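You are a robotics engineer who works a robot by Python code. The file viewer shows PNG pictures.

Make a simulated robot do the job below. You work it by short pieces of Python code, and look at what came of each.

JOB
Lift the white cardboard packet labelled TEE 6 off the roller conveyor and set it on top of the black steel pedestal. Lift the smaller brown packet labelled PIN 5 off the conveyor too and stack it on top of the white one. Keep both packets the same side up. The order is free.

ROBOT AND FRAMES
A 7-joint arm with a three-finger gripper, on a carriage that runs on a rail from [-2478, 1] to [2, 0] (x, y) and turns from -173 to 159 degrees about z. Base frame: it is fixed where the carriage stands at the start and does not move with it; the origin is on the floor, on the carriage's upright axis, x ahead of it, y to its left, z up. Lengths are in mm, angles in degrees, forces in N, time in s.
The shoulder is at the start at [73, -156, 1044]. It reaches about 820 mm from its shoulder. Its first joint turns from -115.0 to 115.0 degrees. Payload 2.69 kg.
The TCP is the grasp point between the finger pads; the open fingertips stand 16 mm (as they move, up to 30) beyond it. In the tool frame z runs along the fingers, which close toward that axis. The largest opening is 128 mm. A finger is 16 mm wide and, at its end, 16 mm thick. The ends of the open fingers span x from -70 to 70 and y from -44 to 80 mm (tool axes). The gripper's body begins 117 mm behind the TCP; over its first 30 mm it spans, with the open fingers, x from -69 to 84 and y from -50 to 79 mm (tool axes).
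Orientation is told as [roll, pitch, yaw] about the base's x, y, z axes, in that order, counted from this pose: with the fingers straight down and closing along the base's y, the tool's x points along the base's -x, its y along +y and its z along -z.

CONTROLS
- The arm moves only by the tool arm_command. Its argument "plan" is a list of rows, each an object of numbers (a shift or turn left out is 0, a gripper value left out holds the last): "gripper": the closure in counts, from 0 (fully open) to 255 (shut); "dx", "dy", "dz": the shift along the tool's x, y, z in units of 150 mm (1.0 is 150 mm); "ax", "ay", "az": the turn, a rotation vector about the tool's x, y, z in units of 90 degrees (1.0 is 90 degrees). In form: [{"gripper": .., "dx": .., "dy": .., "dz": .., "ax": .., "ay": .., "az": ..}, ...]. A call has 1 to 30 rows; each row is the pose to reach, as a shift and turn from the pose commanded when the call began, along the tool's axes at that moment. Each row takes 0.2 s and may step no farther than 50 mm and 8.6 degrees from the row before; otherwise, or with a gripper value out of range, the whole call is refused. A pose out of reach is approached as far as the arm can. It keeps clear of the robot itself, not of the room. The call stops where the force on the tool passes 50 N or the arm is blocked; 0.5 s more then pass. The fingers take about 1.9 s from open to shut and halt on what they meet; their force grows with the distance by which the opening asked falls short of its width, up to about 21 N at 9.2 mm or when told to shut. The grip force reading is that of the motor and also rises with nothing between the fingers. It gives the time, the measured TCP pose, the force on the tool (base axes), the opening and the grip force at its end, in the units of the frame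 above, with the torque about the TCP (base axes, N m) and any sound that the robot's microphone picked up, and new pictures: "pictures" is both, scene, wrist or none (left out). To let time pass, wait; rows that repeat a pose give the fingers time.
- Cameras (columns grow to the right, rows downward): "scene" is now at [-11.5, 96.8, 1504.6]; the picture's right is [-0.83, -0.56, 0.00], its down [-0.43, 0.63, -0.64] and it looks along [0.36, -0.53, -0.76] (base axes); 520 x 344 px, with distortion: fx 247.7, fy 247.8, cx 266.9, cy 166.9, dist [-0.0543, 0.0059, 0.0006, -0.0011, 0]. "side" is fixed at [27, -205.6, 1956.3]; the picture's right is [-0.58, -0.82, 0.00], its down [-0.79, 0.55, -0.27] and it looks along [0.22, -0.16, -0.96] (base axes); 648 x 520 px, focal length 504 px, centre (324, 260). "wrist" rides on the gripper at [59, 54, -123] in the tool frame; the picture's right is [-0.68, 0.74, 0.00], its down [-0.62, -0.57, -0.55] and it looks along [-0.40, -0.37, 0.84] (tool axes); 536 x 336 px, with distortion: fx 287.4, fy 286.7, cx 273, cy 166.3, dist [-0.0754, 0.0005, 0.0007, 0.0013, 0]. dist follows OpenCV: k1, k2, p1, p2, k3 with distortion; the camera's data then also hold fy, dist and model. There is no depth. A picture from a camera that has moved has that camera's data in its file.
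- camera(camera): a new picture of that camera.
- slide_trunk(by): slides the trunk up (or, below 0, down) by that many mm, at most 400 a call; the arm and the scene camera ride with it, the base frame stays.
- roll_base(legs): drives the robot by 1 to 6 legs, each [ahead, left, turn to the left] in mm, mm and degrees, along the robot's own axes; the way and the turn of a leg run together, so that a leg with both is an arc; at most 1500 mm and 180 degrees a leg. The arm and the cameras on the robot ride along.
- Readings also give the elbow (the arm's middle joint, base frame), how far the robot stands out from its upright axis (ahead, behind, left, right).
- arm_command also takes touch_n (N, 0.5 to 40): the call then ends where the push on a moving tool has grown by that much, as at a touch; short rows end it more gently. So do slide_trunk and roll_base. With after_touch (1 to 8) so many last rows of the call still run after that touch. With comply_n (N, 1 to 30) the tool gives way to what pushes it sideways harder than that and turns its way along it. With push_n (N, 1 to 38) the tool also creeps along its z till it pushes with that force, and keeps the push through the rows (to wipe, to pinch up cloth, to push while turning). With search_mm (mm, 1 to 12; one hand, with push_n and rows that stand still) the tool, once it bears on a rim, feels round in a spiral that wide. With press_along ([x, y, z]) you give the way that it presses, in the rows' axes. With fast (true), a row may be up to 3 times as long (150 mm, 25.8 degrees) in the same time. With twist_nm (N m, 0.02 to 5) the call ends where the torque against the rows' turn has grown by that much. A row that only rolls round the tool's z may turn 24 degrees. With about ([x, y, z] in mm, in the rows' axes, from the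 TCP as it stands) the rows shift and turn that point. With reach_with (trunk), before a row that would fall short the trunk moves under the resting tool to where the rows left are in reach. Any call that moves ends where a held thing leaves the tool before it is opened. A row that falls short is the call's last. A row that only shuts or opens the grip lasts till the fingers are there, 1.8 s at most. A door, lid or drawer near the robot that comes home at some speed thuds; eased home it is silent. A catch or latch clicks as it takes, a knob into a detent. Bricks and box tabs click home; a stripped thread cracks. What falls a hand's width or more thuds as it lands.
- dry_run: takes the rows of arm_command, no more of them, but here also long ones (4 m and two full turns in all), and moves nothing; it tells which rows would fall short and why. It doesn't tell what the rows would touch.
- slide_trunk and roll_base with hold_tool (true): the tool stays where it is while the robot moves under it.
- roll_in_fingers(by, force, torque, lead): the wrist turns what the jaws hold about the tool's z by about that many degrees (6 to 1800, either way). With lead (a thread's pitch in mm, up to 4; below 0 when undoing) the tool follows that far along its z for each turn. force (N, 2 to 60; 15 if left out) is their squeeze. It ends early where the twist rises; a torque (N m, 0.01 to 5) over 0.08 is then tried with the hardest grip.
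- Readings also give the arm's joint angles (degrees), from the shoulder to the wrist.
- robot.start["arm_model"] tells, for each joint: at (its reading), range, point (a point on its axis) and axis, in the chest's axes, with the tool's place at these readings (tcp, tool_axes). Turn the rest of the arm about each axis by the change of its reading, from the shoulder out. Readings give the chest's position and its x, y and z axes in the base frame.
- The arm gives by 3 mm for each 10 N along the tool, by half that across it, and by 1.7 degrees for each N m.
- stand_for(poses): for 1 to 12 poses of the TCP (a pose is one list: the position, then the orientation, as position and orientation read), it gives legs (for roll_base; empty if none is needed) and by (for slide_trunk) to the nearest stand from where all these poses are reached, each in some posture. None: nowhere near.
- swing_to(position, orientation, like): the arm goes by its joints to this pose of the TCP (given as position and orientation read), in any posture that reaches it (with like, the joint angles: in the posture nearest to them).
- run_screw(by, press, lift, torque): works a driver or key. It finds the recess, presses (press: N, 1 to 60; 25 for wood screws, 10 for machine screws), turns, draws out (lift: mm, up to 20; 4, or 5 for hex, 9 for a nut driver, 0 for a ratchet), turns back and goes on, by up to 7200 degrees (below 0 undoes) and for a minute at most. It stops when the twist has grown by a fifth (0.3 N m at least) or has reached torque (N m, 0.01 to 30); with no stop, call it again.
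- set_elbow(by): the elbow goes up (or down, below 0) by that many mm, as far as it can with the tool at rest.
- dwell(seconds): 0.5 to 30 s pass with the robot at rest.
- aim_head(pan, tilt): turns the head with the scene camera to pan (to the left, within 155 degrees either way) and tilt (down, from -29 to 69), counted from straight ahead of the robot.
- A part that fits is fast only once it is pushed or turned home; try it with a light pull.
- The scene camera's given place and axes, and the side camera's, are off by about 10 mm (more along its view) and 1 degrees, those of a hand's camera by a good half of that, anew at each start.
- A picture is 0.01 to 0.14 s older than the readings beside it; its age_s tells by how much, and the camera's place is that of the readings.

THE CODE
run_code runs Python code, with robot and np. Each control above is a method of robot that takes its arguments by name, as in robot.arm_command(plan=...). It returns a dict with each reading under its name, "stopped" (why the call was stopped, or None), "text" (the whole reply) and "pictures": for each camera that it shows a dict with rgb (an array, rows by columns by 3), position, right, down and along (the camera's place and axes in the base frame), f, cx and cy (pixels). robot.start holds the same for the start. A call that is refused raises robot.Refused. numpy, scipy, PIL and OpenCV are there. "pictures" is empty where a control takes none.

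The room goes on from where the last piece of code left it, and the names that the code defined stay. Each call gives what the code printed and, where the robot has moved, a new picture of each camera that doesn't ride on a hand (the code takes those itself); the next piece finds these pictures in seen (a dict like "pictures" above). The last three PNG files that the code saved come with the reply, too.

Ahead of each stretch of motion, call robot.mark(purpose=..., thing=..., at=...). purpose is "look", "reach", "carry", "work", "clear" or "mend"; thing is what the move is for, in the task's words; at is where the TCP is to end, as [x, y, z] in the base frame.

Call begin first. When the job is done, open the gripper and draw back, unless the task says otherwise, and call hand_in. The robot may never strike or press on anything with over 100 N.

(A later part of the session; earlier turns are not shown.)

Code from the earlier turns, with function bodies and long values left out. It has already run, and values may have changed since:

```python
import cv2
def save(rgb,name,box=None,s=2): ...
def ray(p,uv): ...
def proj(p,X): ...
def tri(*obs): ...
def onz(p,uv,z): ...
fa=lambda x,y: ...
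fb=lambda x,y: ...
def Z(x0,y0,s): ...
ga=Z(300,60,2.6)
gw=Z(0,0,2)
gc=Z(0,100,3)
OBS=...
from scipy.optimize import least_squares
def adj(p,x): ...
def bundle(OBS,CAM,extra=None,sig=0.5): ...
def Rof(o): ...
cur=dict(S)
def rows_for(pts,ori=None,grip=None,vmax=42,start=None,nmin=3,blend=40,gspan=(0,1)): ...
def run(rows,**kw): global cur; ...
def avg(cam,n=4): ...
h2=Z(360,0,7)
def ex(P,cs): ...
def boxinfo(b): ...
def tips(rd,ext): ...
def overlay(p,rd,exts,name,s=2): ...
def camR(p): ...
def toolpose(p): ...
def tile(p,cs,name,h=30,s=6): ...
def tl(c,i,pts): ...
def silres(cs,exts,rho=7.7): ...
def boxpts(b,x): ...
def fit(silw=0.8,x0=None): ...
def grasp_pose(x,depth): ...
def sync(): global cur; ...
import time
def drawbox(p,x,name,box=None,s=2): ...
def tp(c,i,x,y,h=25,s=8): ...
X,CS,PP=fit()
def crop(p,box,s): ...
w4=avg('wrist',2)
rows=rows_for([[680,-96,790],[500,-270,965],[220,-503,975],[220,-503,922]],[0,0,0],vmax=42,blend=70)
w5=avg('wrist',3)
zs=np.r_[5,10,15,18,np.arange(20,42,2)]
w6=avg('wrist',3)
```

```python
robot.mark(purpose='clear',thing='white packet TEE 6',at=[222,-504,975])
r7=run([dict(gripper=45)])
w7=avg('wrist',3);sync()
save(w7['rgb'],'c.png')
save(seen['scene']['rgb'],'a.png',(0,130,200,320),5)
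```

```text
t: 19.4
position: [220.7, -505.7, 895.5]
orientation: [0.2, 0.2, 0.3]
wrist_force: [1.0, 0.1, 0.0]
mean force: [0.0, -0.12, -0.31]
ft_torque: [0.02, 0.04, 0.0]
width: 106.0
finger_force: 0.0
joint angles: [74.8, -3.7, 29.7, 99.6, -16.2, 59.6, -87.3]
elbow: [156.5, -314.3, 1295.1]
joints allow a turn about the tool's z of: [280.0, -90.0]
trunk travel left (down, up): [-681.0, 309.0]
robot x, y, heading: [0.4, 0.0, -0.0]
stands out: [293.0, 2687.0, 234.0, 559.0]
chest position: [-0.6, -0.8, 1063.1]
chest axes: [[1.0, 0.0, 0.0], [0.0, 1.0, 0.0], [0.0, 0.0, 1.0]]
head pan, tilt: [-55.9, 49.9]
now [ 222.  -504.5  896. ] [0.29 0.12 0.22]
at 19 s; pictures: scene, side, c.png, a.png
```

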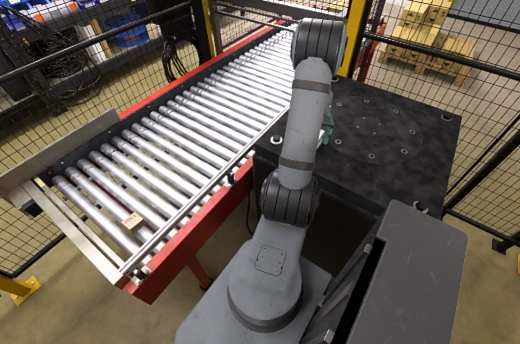

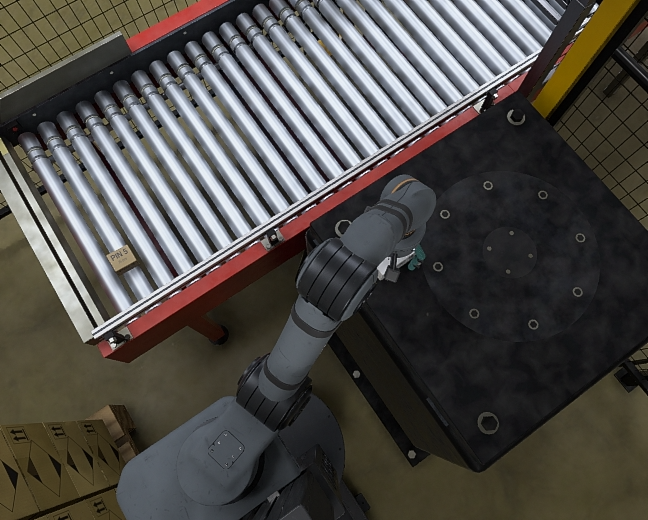

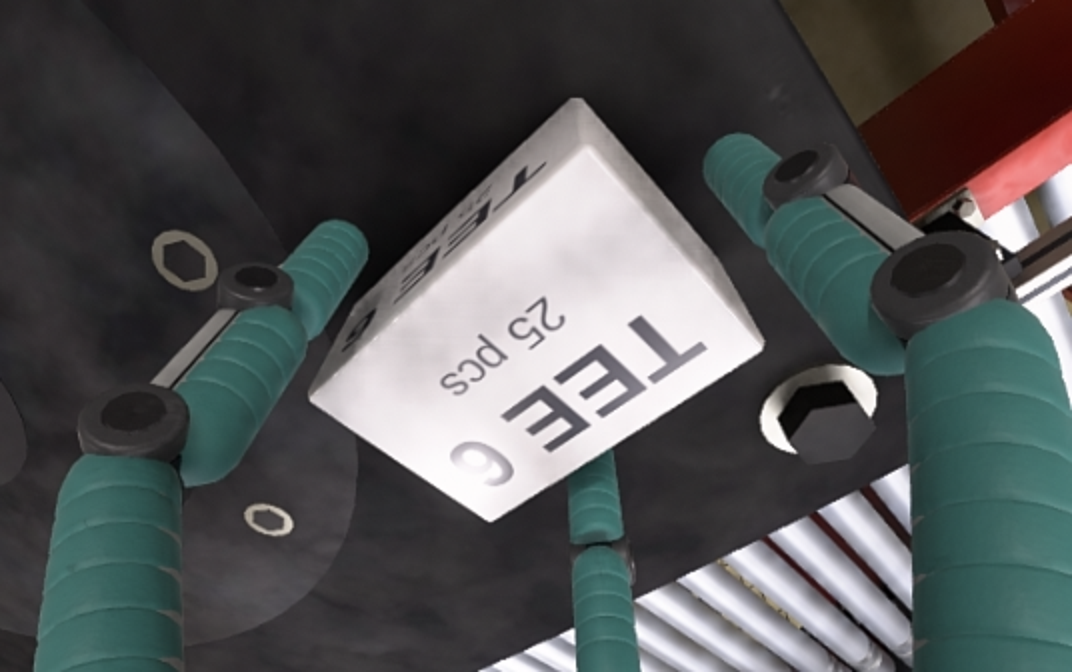

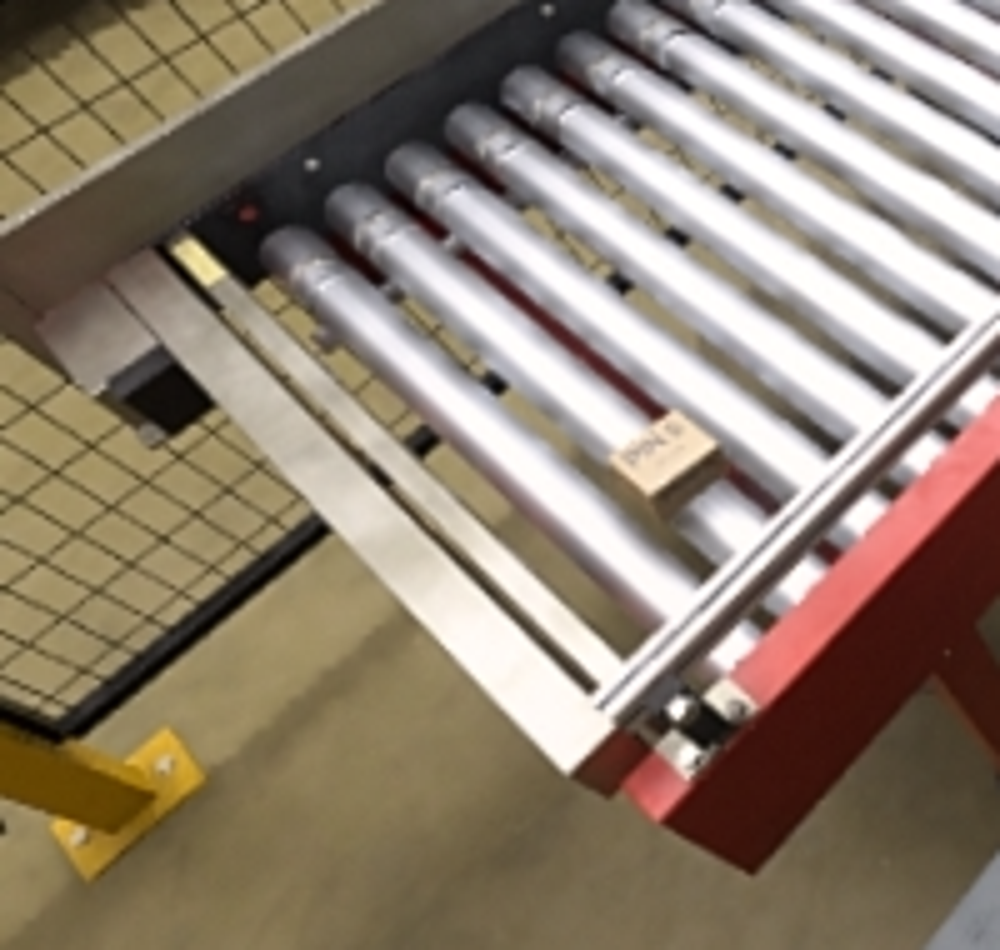

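```python
c7=adj(w7,X[12:18])
Wc=np.array([onz(c7,gw(*uv),902) for uv in[(590,142),(307,398),(490,524),(767,347)]]);print(Wc,Wc.mean(0))
g5=Z(0,130,5)
print('end stop',tri((CS['sd'],gc(253,730)),(CS['sc'],g5(566,775))),'rail',tri((CS['sd'],gc(280,703)),(CS['sc'],g5(602,708))))
run(rows_for([[222,-504,972]],vmax=30))
robot.mark(purpose='reach',thing='brown packet PIN 5',at=[662,28,648])
rows=rows_for([[470,-270,965],[650,10,800],[661,28,715]],[0,0,0],grip=72,vmax=45,blend=70)
r8=run(rows)
time.sleep(.3)
seq=[]
for i in range(12):
    q=robot.camera(camera='wrist');seq.append(q['pictures']['wrist']);time.sleep(.05)
sync()
save(seq[-1]['rgb'],'c.png')
```

```text
[[ 187.2 -463.8  902. ]
 [ 187.9 -561.   902. ]
 [ 255.9 -561.3  902. ]
 [ 254.6 -463.2  902. ]] [ 221.4   -512.325  902.   ]
end stop (array([506. , 211.9, 669.9]), [2.3, 2.3]) rail (array([497.9, 169.6, 709.6]), [1.0, 1.0])
t: 20.7
position: [220.4, -505.1, 972.9]
orientation: [0.1, 0.2, 0.3]
wrist_force: [0.4, -0.6, 0.8]
ft_torque: [0.01, -0.01, 0.04]
width: 106.0
finger_force: 0.0
joint angles: [75.1, -3.9, 23.4, 90.0, -22.5, 78.8, -93.8]
elbow: [147.4, -289.6, 1311.2]
joints allow a turn about the tool's z of: [290.0, -80.0]
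trunk travel left (down, up): [-681.0, 309.0]
robot x, y, heading: [0.4, 0.0, -0.0]
stands out: [292.0, 2687.0, 234.0, 556.0]
chest position: [-0.7, -0.8, 1063.1]
chest axes: [[1.0, 0.0, 0.0], [0.0, 1.0, 0.0], [0.0, 0.0, 1.0]]
head pan, tilt: [-55.9, 49.9]
t: 25.0
position: [662.9, 28.3, 714.6]
orientation: [-0.1, 0.1, -0.4]
wrist_force: [-0.9, 0.8, -0.1]
ft_torque: [-0.01, -0.03, -0.02]
width: 91.6
finger_force: 0.0
joint angles: [8.1, -14.6, 65.3, 75.0, -12.3, 46.2, -5.0]
elbow: [489.9, 11.2, 1151.1]
joints allow a turn about the tool's z of: [190.0, -170.0]
trunk travel left (down, up): [-681.0, 309.0]
robot x, y, heading: [0.3, 0.0, -0.0]
stands out: [733.0, 2687.0, 233.0, 218.0]
chest position: [-0.7, -0.9, 1063.1]
chest axes: [[1.0, 0.0, 0.0], [0.0, 1.0, 0.0001], [0.0, -0.0001, 1.0]]
head pan, tilt: [-55.9, 49.9]
now [665.2  27.8 717.1] [-0.07 -0.2  -0.44]
at 26 s; pictures: scene, side, c.png
```

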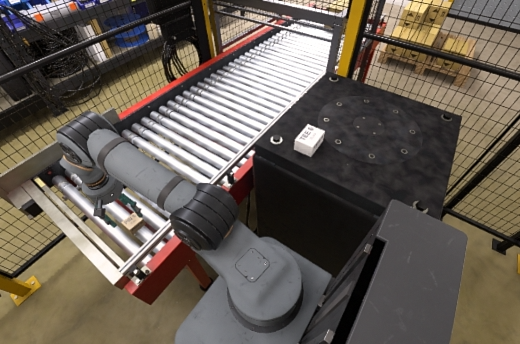

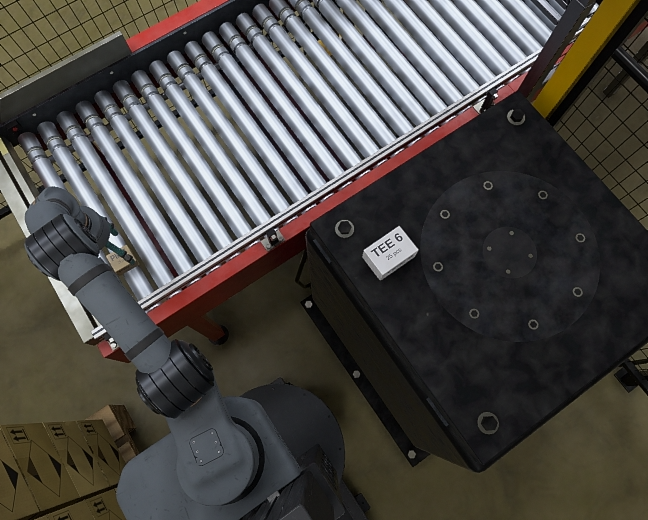

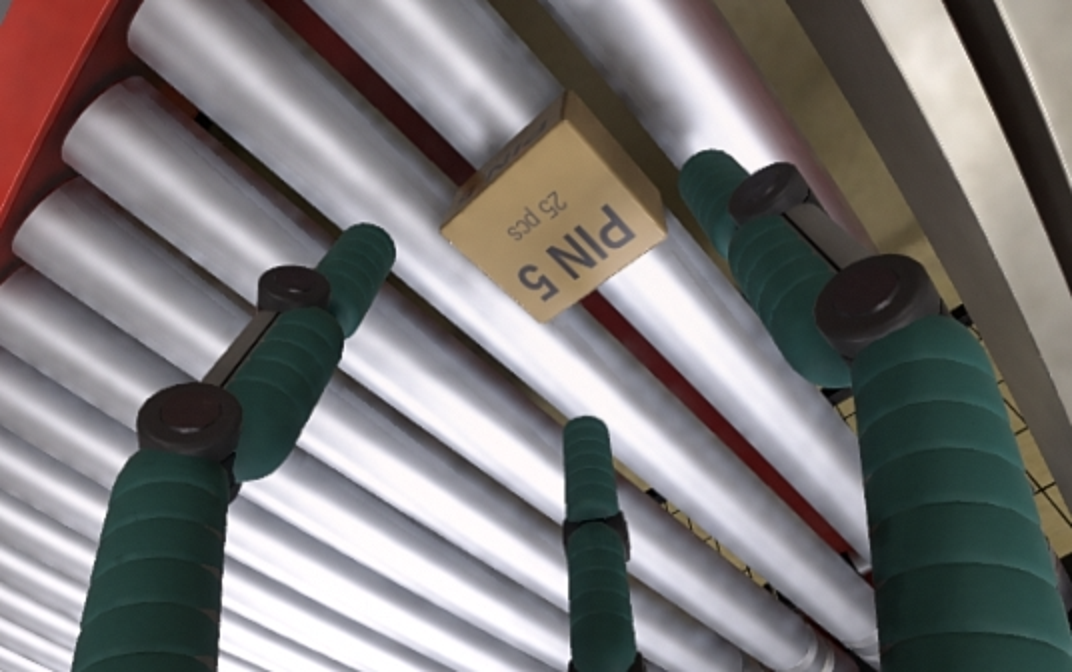

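```python
def bmask(p):
    a=p['rgb'].astype(int);m=((a[...,0]>125)&(a[...,0]-a[...,2]>35)&(a[...,1]>95)).astype(np.uint8)
    n,l,st,ce=cv2.connectedComponentsWithStats(m);i=1+np.argmax(st[1:,4]);h=cv2.convexHull(np.argwhere(l==i)[:,::-1].astype(np.int32));M=cv2.moments(h)
    return round(M['m10']/M['m00'],1),round(M['m01']/M['m00'],1),M['m00']
for p in seq: print(bmask(p),p['age_s'],p['position'])
save(seq[-1]['rgb'],'a.png',(210,35,345,170),7)
save(seq[-3]['rgb'],'b.png',(210,35,345,170),7)
```

```text
(273.8, 114.9, 5543.5) 0.103 [605.3  82.6 839.3]
(274.3, 114.4, 5592.5) 0.096 [605.3  82.5 839.3]
(275.3, 113.6, 5743.5) 0.08 [605.3  82.5 839.3]
(276.0, 113.0, 5853.0) 0.107 [605.3  82.4 839.3]
(276.7, 112.2, 5904.0) 0.1 [605.3  82.4 839.3]
(276.9, 112.1, 5971.0) 0.1 [605.3  82.4 839.3]
(276.8, 112.1, 5950.5) 0.1 [605.3  82.4 839.3]
(276.8, 112.1, 5929.0) 0.1 [605.3  82.4 839.3]
(276.9, 112.3, 5870.5) 0.1 [605.3  82.4 839.3]
(276.9, 112.1, 5970.0) 0.1 [605.3  82.4 839.3]
(276.9, 112.2, 5879.5) 0.1 [605.3  82.4 839.3]
(276.8, 112.2, 5900.5) 0.1 [605.3  82.4 839.3]
at 26 s; pictures: a.png, b.png
```

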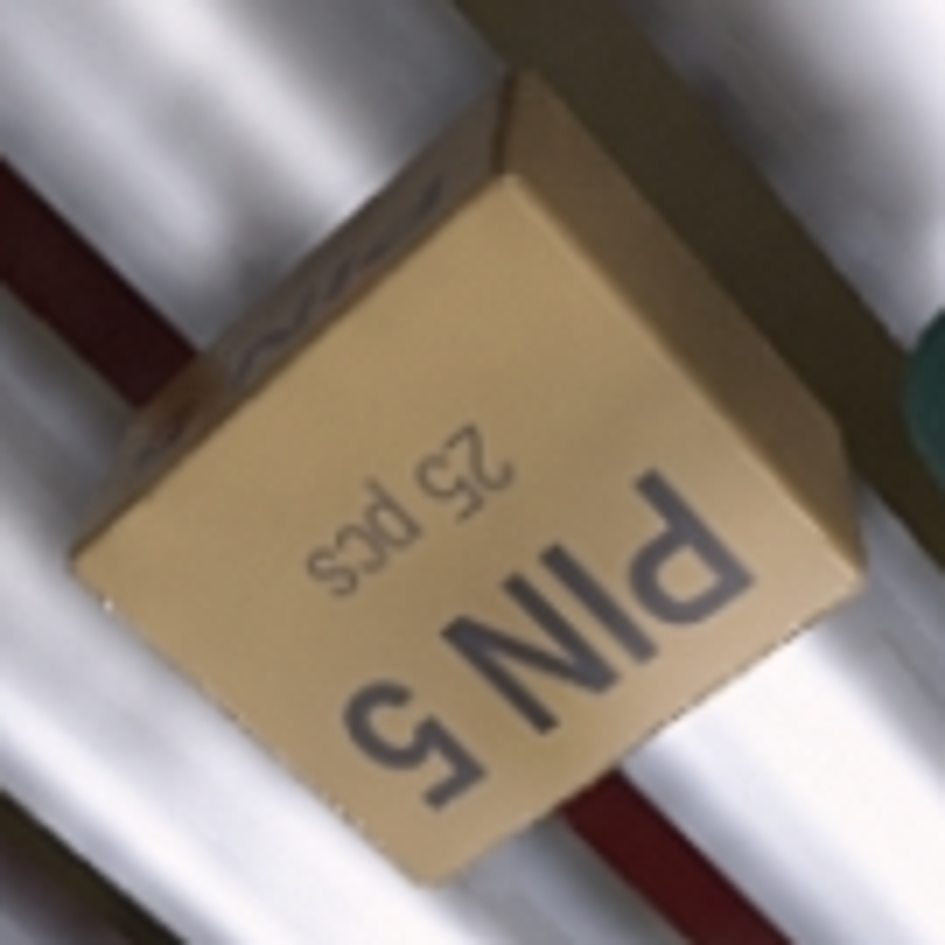

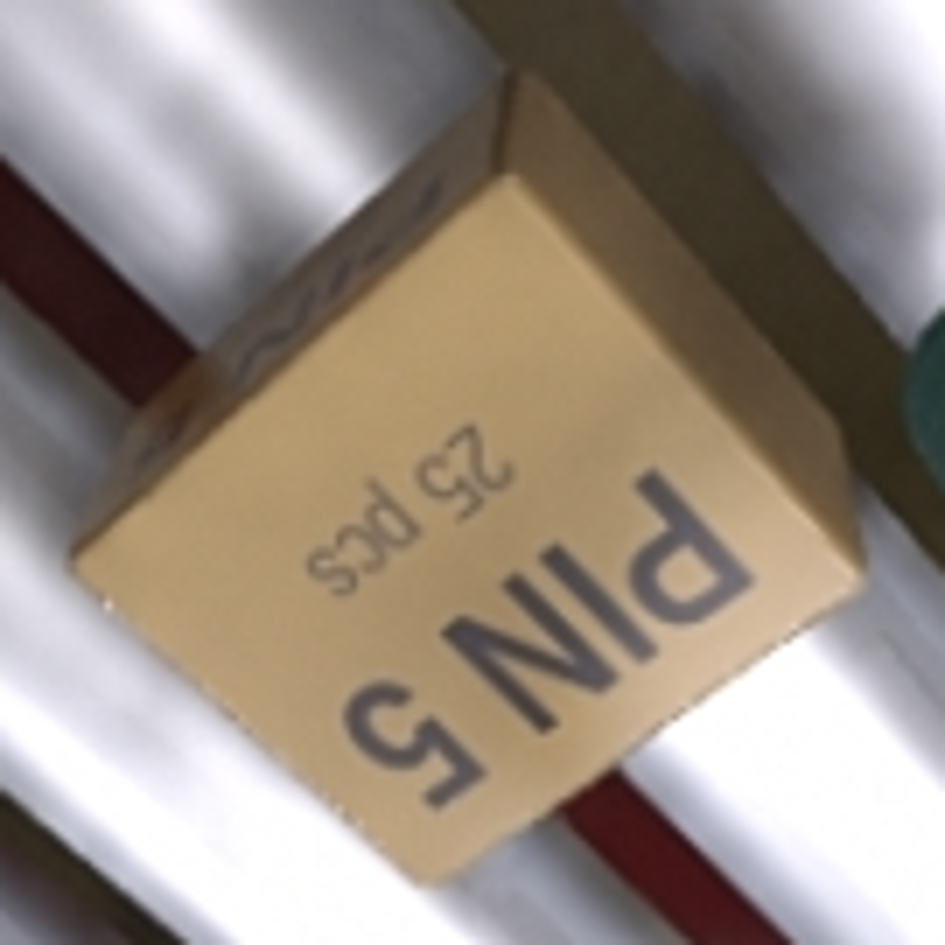

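```python
w8=seq[-1];c8=adj(w8,X[12:18]);k8=Z(210,35,7)
O8={'B_nl':(509,166),'B_nr':(64,564),'B_fr':(430,896),'B_fl':(871,582),'Bb_nl':(521,59),'Bb_fl':(838,425),'Bb_nr':(131,409)}
views=[(c8,{k:k8(*v) for k,v in O8.items()},0,.4),
 (CS['w1'],{'B_fr':h2(360,296)},1,.6),(CS['w2'],{'B_fr':tp((380,30),1,602,277),'Bb_fr':tp((380,30),1,483,186)},2,.6),
 (adj(w4,X[12:18]),{'B_fr':gw(851,117)},3,1.5),
 (CS['sd'],{k:o[0][1] for k,o in OBS.items() if k[:2] in('B_','Bb') and o[0][0]=='sd'},4,.5),
 (CS['sc'],{k:uv for k,o in OBS.items() if k[:2] in('B_','Bb') for c,uv in o if c=='sc'},4,.5)]
def rolled(x,th):
    # x: xc,yroller,ztop_roller,offset,yaw,dx,dy,h
    t=np.radians(th);n=np.array([0,-np.sin(t),np.cos(t)]);u=np.array([0,np.cos(t),np.sin(t)]);Rr=25
    c=np.array([x[0],x[1],x[2]-Rr])+n*(Rr+x[7])+u*(x[3]+Rr*t)
    return np.r_[c,th,0,x[4],x[5:8]]
def f(x):
    r=[x[3]/1.5,(x[2]-610.5)/3]
    for c,o,i,sg in views:
        B=boxpts('B',rolled(x,x[8+i]))
        for k,uv in o.items(): r+=list((proj(c,B[k])[0]-uv)/sg)
    return np.array(r)
s=least_squares(f,[662,33,610,0,0,55,60,35,3,3,3,3,3],loss='soft_l1',f_scale=2)
print(s.cost,s.x.round(1),np.sqrt(np.diag(np.linalg.inv(s.jac.T@s.jac))).round(1),s.fun.round(1))
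XB=s.x
for i in range(5): print(rolled(XB,XB[8+i]).round(1))
drawbox(c8,[rolled(XB,XB[8])],'c.png')
tile(w8,[(180,125),(293,220),(357,92)],'b.png')
```

```text
22.900061222112456 [663.   33.4 614.5  -0.1  -0.5  53.9  59.6  38.3   5.2   3.7   8.5   7.4
   5.3] [0.2 1.5 0.9 1.5 0.2 0.3 0.4 0.7 0.5 0.9 0.8 1.1 1. ] [-0.1  1.3 -0.5 -0.7 -0.3 -1.  -1.5 -1.2 -0.3 -0.3  0.6 -1.1 -1.2 -0.1
  1.7  0.5  0.2  0.4 -0.2  0.1  1.5  1.9  0.5  1.7 -0.8 -2.  -1.9 -1.
 -0.8 -0.5 -0.6 -0.9  1.7 -2.   0.7 -1.1 -0.5 -1.5 -0.4 -0.7 -1.3 -1.4
 -0.2 -1.5]
[663.   29.8 652.8   5.2   0.   -0.5  53.9  59.6  38.3]
[663.   30.8 652.8   3.7   0.   -0.5  53.9  59.6  38.3]
[663.   27.6 652.7   8.5   0.   -0.5  53.9  59.6  38.3]
[663.   28.3 652.7   7.4   0.   -0.5  53.9  59.6  38.3]
[663.   29.7 652.8   5.3   0.   -0.5  53.9  59.6  38.3]
at 26 s; pictures: c.png, b.png
```

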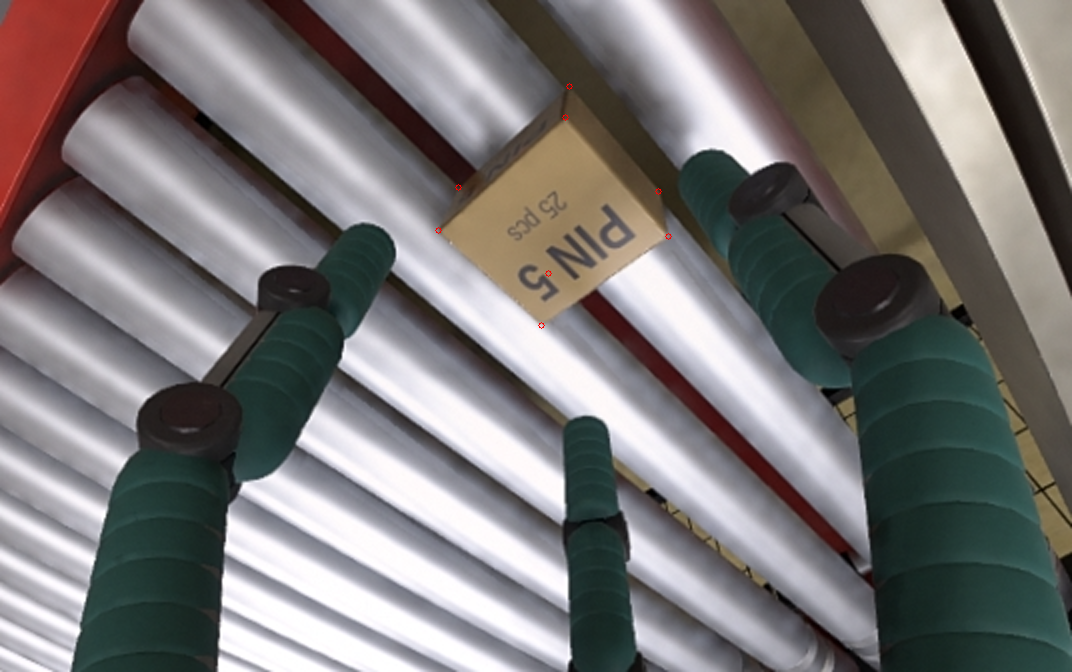

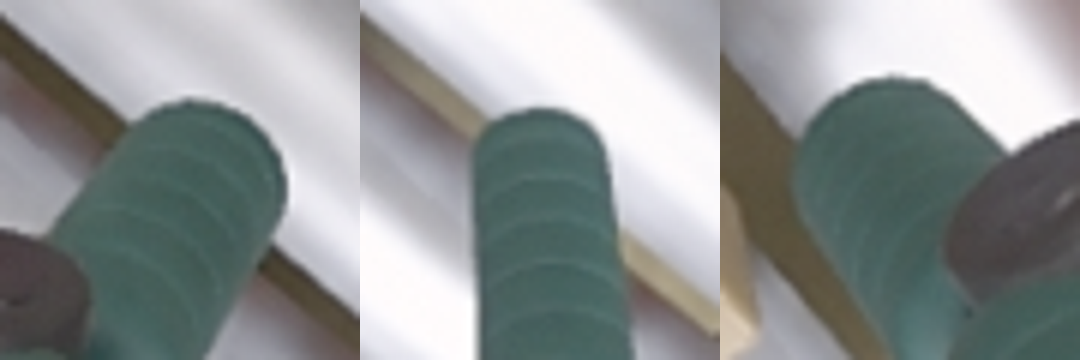

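```python
xb=rolled(XB,6.5);gB,nB=grasp_pose(xb,0);print(gB)
robot.mark(purpose='reach',thing='brown packet PIN 5',at=gB.round(1).tolist())
r9=run(rows_for([gB+[1,0,-.5]],[6.5,0,-0.4],vmax=18))
time.sleep(.2)
seq=[]
for i in range(6):
    seq.append(robot.camera(camera='wrist')['pictures']['wrist']);time.sleep(.05)
sync();w9=seq[-1]
for p in seq: print(bmask(p))
drawbox(adj(w9,X[12:18]),[xb],'c.png')
```

```text
[663.00661813  26.40234748 652.45901004]
t: 27.1
position: [661.0, 26.8, 649.9]
orientation: [6.7, 0.1, -0.2]
wrist_force: [0.6, 0.4, 0.4]
ft_torque: [-0.04, -0.02, 0.0]
width: 91.6
finger_force: 0.1
joint angles: [11.2, -14.3, 75.8, 69.7, 1.3, 40.4, -16.7]
elbow: [499.3, -20.1, 1097.8]
joints allow a turn about the tool's z of: [200.0, -160.0]
trunk travel left (down, up): [-681.0, 309.0]
robot x, y, heading: [0.4, 0.0, -0.0]
stands out: [731.0, 2687.0, 234.0, 219.0]
chest position: [-0.6, -0.7, 1063.1]
chest axes: [[1.0, 0.0, 0.0], [0.0, 1.0, -0.0002], [0.0, 0.0002, 1.0]]
head pan, tilt: [-55.9, 49.9]
now [661.6  26.7 650.8] [ 6.73  0.04 -0.31]
(280.5, 163.1, 9996.0)
(279.4, 164.3, 9852.5)
(278.7, 164.9, 9773.5)
(278.7, 165.0, 9724.0)
(278.6, 165.1, 9597.5)
(278.7, 164.9, 9780.0)
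at 27 s; pictures: scene, side, c.png
```

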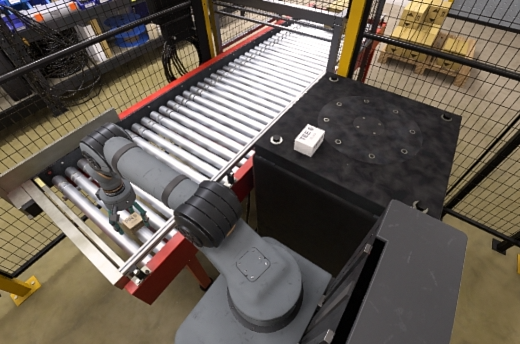

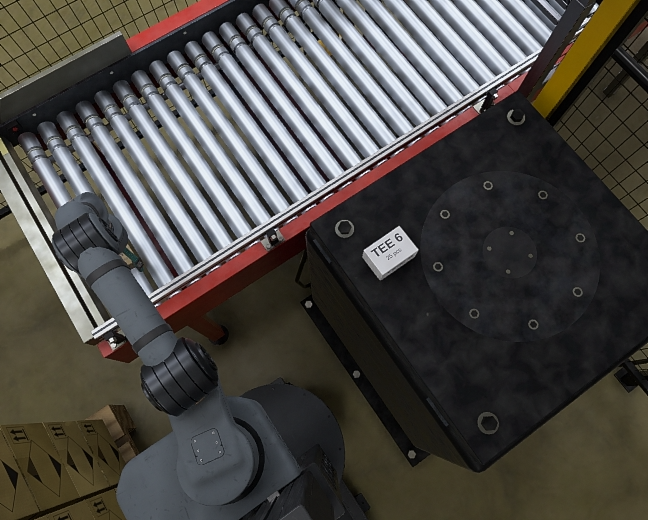

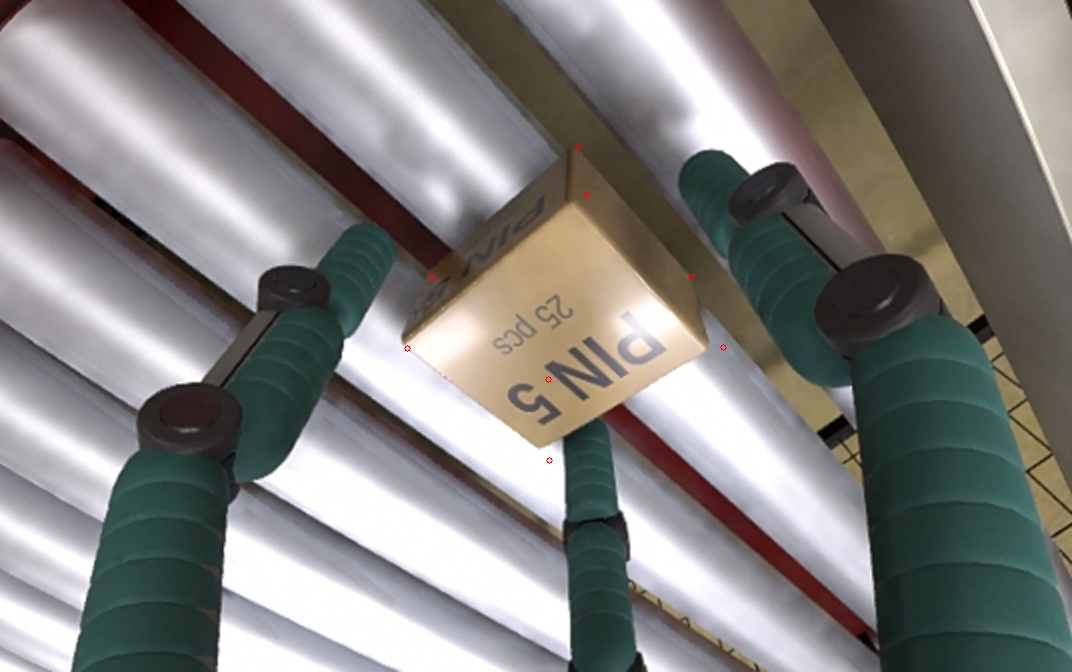

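```python
def pnp(p,O,dims,x0):
    c=adj(p,X[12:18])
    def f(x):
        B=boxpts('B',np.r_[x,dims]);return np.concatenate([proj(c,B[k])[0]-uv for k,uv in O.items()])
    s=least_squares(f,x0);T=toolpose(p)
    print('pose',s.x.round(1),'res',np.abs(s.fun).max().round(1),'top centre in tool',(Rof(T['orientation']).T@(s.x[:3]-T['position'])).round(1));return s.x
O9={k:gw(*v) for k,v in {'B_nl':(571,197),'B_nr':(401,340),'B_fr':(539,450),'B_fl':(710,346),'Bb_nl':(571,147),'Bb_fl':(690,277)}.items()}
pnp(w9,O9,XB[5:8],xb[:6])
views.append((adj(w9,X[12:18]),O9,5,.6))
s=least_squares(f,np.r_[XB,7],loss='soft_l1',f_scale=2);print(s.cost,s.x.round(1));print(rolled(s.x,s.x[13]).round(1))
```

```text
pose [662.   26.3 648.7   9.7  -1.6  -0.1] res 1.2 top centre in tool [-0.4 -0.6  2. ]
69.80538243869108 [663.7  34.5 611.5  -2.   -0.1  54.9  60.6  36.5   6.3   1.    5.5   4.
   3.8  10.3]
[663.7  26.  647.5  10.3   0.   -0.1  54.9  60.6  36.5]
at 27 s; pictures: none, as the robot has not moved
```

```python
r10=run([dict(dy=-1.5/150,gripper=90),dict(dy=-1.5/150,gripper=152)])
w10=avg('wrist',3);sync()
save(w10['rgb'],'c.png')
```

```text
t: 28.3
position: [662.9, 24.3, 649.8]
orientation: [6.7, 0.0, -0.3]
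wrist_force: [0.6, -0.1, 1.7]
ft_torque: [0.02, -0.01, 0.03]
width: 65.5
finger_force: 20.9
joint angles: [11.3, -14.2, 75.8, 69.6, 1.3, 40.4, -17.0]
elbow: [497.5, -19.2, 1100.2]
joints allow a turn about the tool's z of: [200.0, -160.0]
trunk travel left (down, up): [-681.0, 309.0]
robot x, y, heading: [0.4, 0.0, -0.0]
stands out: [731.0, 2687.0, 234.0, 219.0]
chest position: [-0.7, -0.8, 1063.1]
chest axes: [[1.0, 0.0, 0.0], [0.0, 1.0, 0.0], [0.0, 0.0, 1.0]]
head pan, tilt: [-55.9, 49.9]
now [662.6  25.3 650.5] [ 6.74 -0.03 -0.36]
at 28 s; pictures: scene, side, c.png
```

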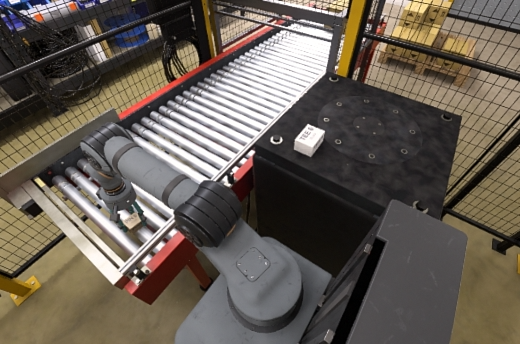

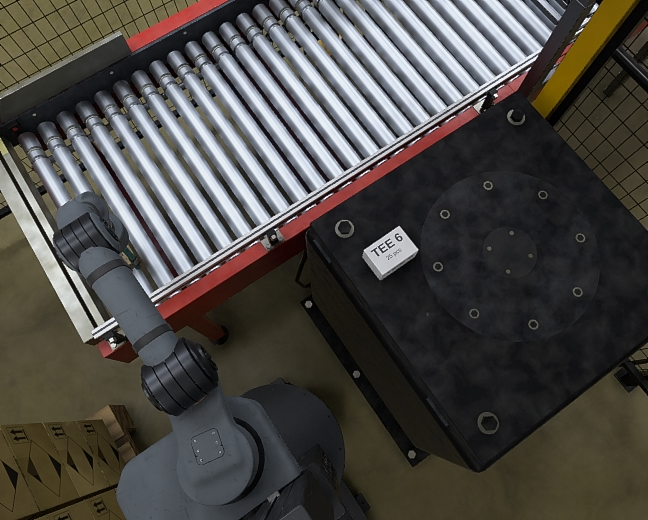

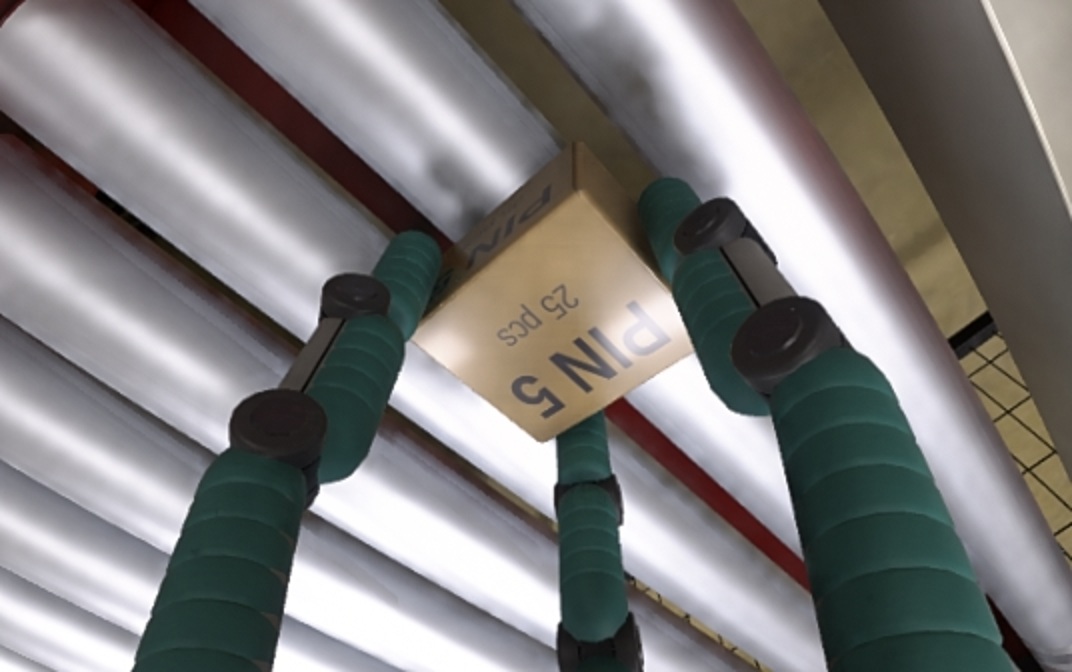

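```python
rows=rows_for([[660,18,800],[480,-240,1000],[221,-514,1020],[221,-514,962]],[0,0,0],vmax=42,blend=70)
print(len(rows),robot.dry_run(plan=rows)['text'])
robot.mark(purpose='carry',thing='brown packet PIN 5',at=[221.5,-514.5,941.5])
r11=run(rows)
time.sleep(.3)
w11=avg('wrist',3);sync()
save(w11['rgb'],'c.png')
save(w11['rgb'],'a.png',(170,45,370,235),5)
```

```text
25 every row is in reach
t: 33.7
position: [222.4, -516.3, 962.0]
orientation: [-0.3, 0.1, 0.1]
wrist_force: [-0.2, -0.7, -0.5]
ft_torque: [0.03, 0.0, 0.0]
width: 64.9
finger_force: 20.8
joint angles: [73.3, -1.3, 25.9, 88.5, -22.0, 77.1, -93.7]
elbow: [153.1, -299.8, 1305.5]
joints allow a turn about the tool's z of: [290.0, -80.0]
trunk travel left (down, up): [-681.0, 309.0]
robot x, y, heading: [0.3, 0.0, -0.0]
stands out: [293.0, 2687.0, 233.0, 566.0]
chest position: [-0.7, -0.9, 1062.8]
chest axes: [[1.0, 0.0, 0.0], [0.0, 1.0, 0.0001], [0.0, -0.0001, 1.0]]
head pan, tilt: [-55.9, 49.9]
now [ 223.9 -516.2  962.5] [-0.22  0.07 -0.06]
at 34 s; pictures: scene, side, c.png, a.png
```

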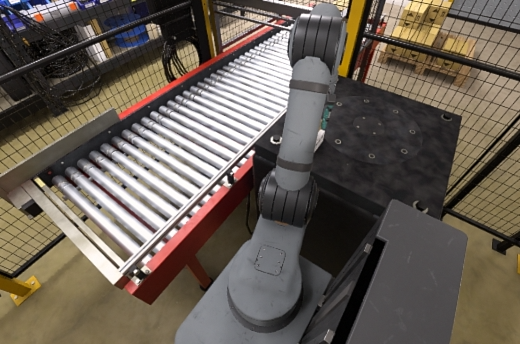

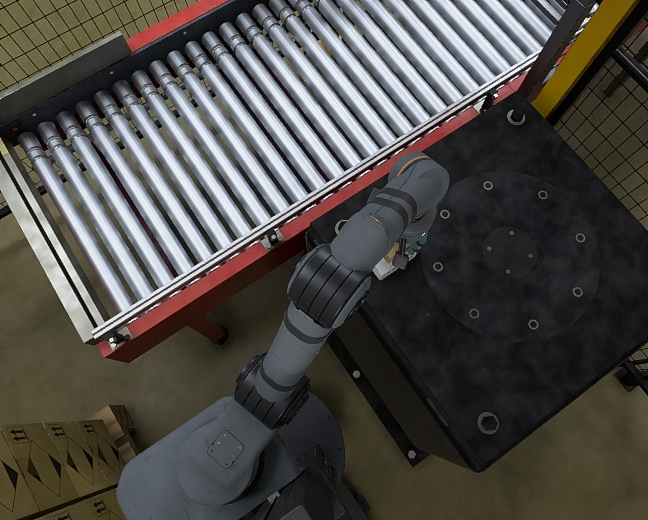

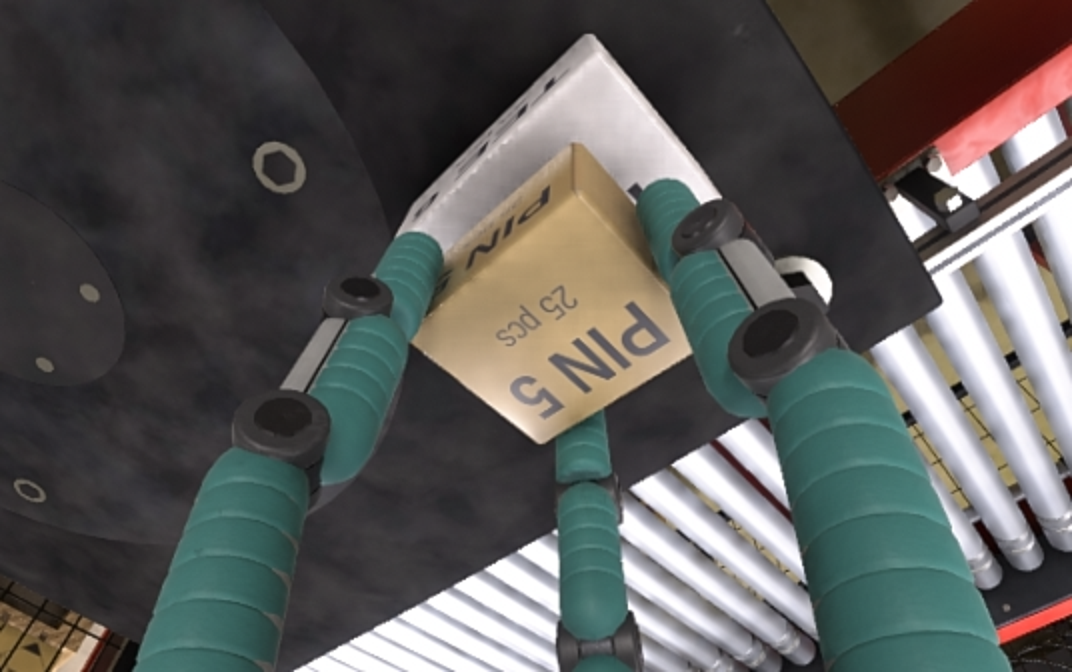

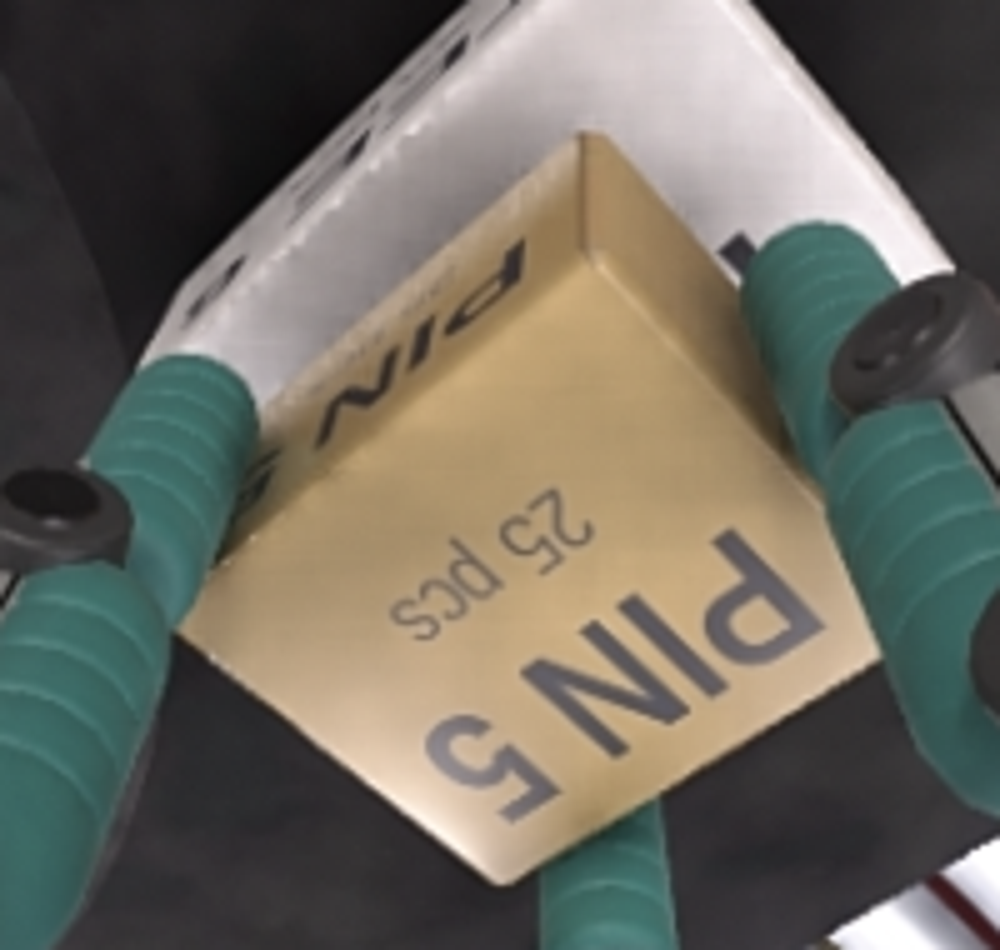

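```python
k11=Z(170,45,5)
xx=pnp(w11,{'B_nl':k11(587,254),'Bb_nl':k11(587,122),'B_fr':k11(500,892),'B_nr':k11(155,613)},[54.6,60.2,36.8],[224,-514,960,0,0,0])
print('white corner now',onz(adj(w11,X[12:18]),gw(590,31),851))
Ra=Rof(cur['orientation']);off=np.r_[Wc.mean(0)[:2]-xx[:2],0];print(off)
off=np.clip(off,-4,4)
zs=np.r_[4,9,13,np.arange(16,34,2)]
rows=[]
for z in zs:
    d=Ra.T@(off*min(1,z/13)+[0,0,-z])/150;rows.append(dict(dx=float(d[0]),dy=float(d[1]),dz=float(d[2])))
r12=run(rows,touch_n=2.5)
w12=avg('wrist',3);sync()
save(w12['rgb'],'c.png')
```

```text
pose [ 223.8 -515.8  960.     3.2    0.4   -0.3] res 0.7 top centre in tool [0.  0.5 2.5]
white corner now [ 186.8 -464.   851. ]
[-2.44025558  3.43017252  0.        ]
t: 35.9
position: [220.3, -512.5, 942.3]
orientation: [-0.3, 0.1, 0.1]
wrist_force: [0.1, 0.0, 1.1]
ft_torque: [-0.05, -0.02, -0.02]
width: 64.9
finger_force: 21.0
joint angles: [73.1, -0.9, 26.2, 93.1, -19.8, 71.0, -91.9]
elbow: [153.8, -302.7, 1302.2]
joints allow a turn about the tool's z of: [280.0, -80.0]
trunk travel left (down, up): [-680.0, 310.0]
robot x, y, heading: [0.4, 0.0, -0.0]
stands out: [290.0, 2687.0, 234.0, 562.0]
chest position: [-0.7, -0.8, 1062.8]
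chest axes: [[1.0, 0.0, 0.0], [0.0, 1.0, 0.0], [0.0, 0.0, 1.0]]
head pan, tilt: [-55.9, 49.9]
stopped in row 8: the force on the tool changed by as much as was asked; the commanded pose now lies on the row's line, as far along as the tool got
now [ 220.  -512.3  943.2] [-0.31 -0.02  0.07]
at 36 s; pictures: scene, side, c.png
```

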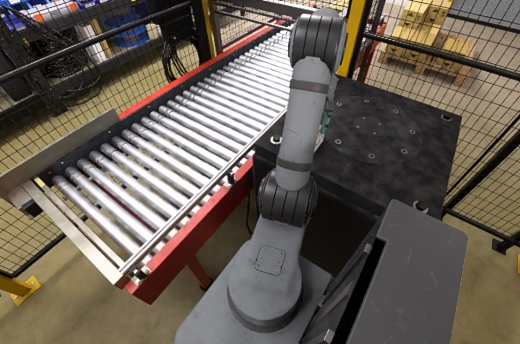

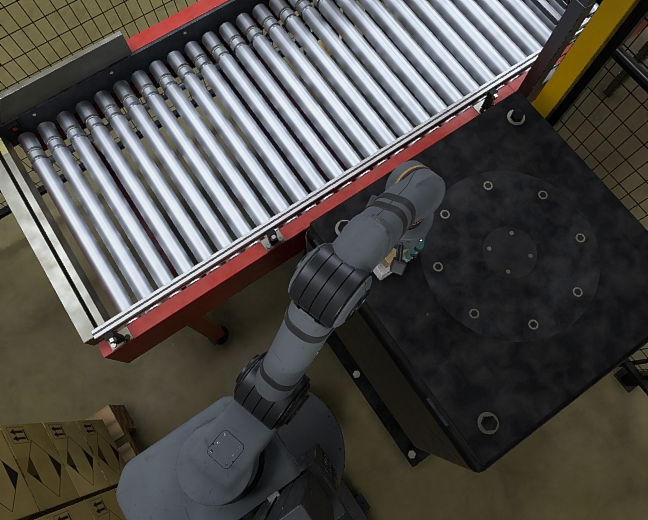

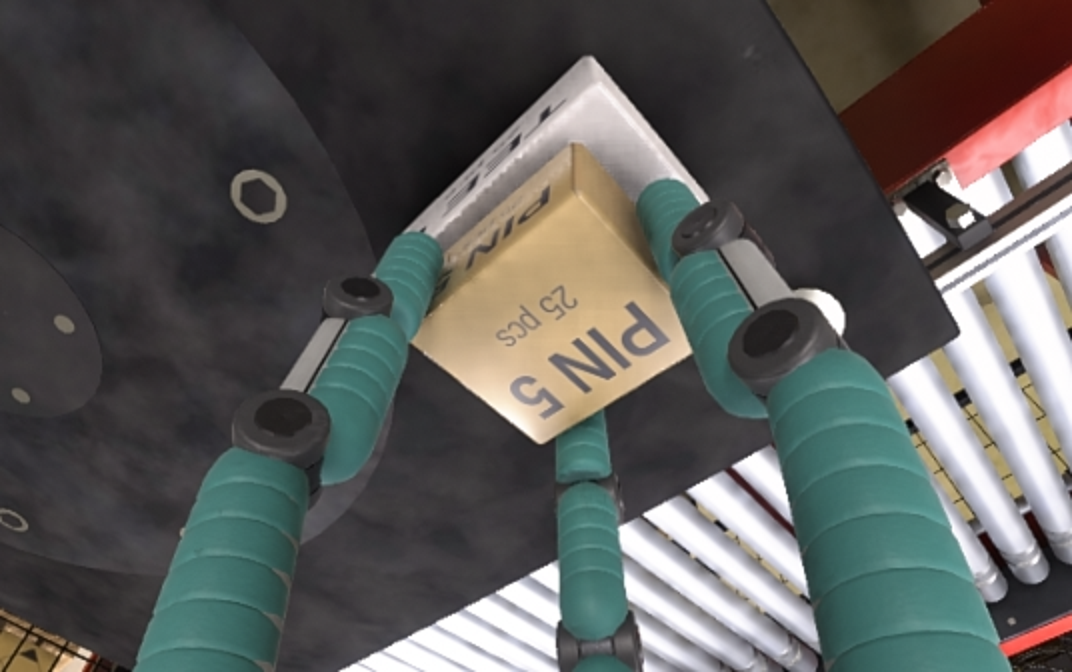

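```python
robot.mark(purpose='clear',thing='brown packet PIN 5',at=[220,-512,1095])
rows=[dict(gripper=80)]+rows_for([[220,-512,1095]],grip=0,vmax=32)
r13=run(rows)
time.sleep(.5)
w13=avg('wrist',3);sync()
save(w13['rgb'],'c.png')
save(w13['rgb'],'a.png',(200,10,350,140),7)
save(avg('side',2)['rgb'],'b.png',(330,200,450,310),7)
```

```text
t: 38.4
position: [222.7, -511.7, 1092.7]
orientation: [-0.1, 0.2, 0.1]
wrist_force: [0.1, 0.5, 0.5]
ft_torque: [0.04, 0.04, 0.02]
width: 127.8
finger_force: 0.2
joint angles: [74.4, -2.9, 25.0, 57.9, -41.0, 119.8, -112.3]
elbow: [152.3, -298.3, 1307.1]
joints allow a turn about the tool's z of: [330.0, -60.0]
trunk travel left (down, up): [-680.0, 310.0]
robot x, y, heading: [0.4, 0.0, -0.0]
stands out: [303.0, 2687.0, 233.0, 565.0]
chest position: [-0.6, -0.8, 1062.8]
chest axes: [[1.0, 0.0, -0.0001], [0.0, 1.0, 0.0], [0.0001, 0.0, 1.0]]
head pan, tilt: [-55.9, 49.9]
now [ 223.  -511.9 1092.6] [-0.05  0.18  0.1 ]
at 38 s; pictures: scene, side, c.png, a.png, b.png
```

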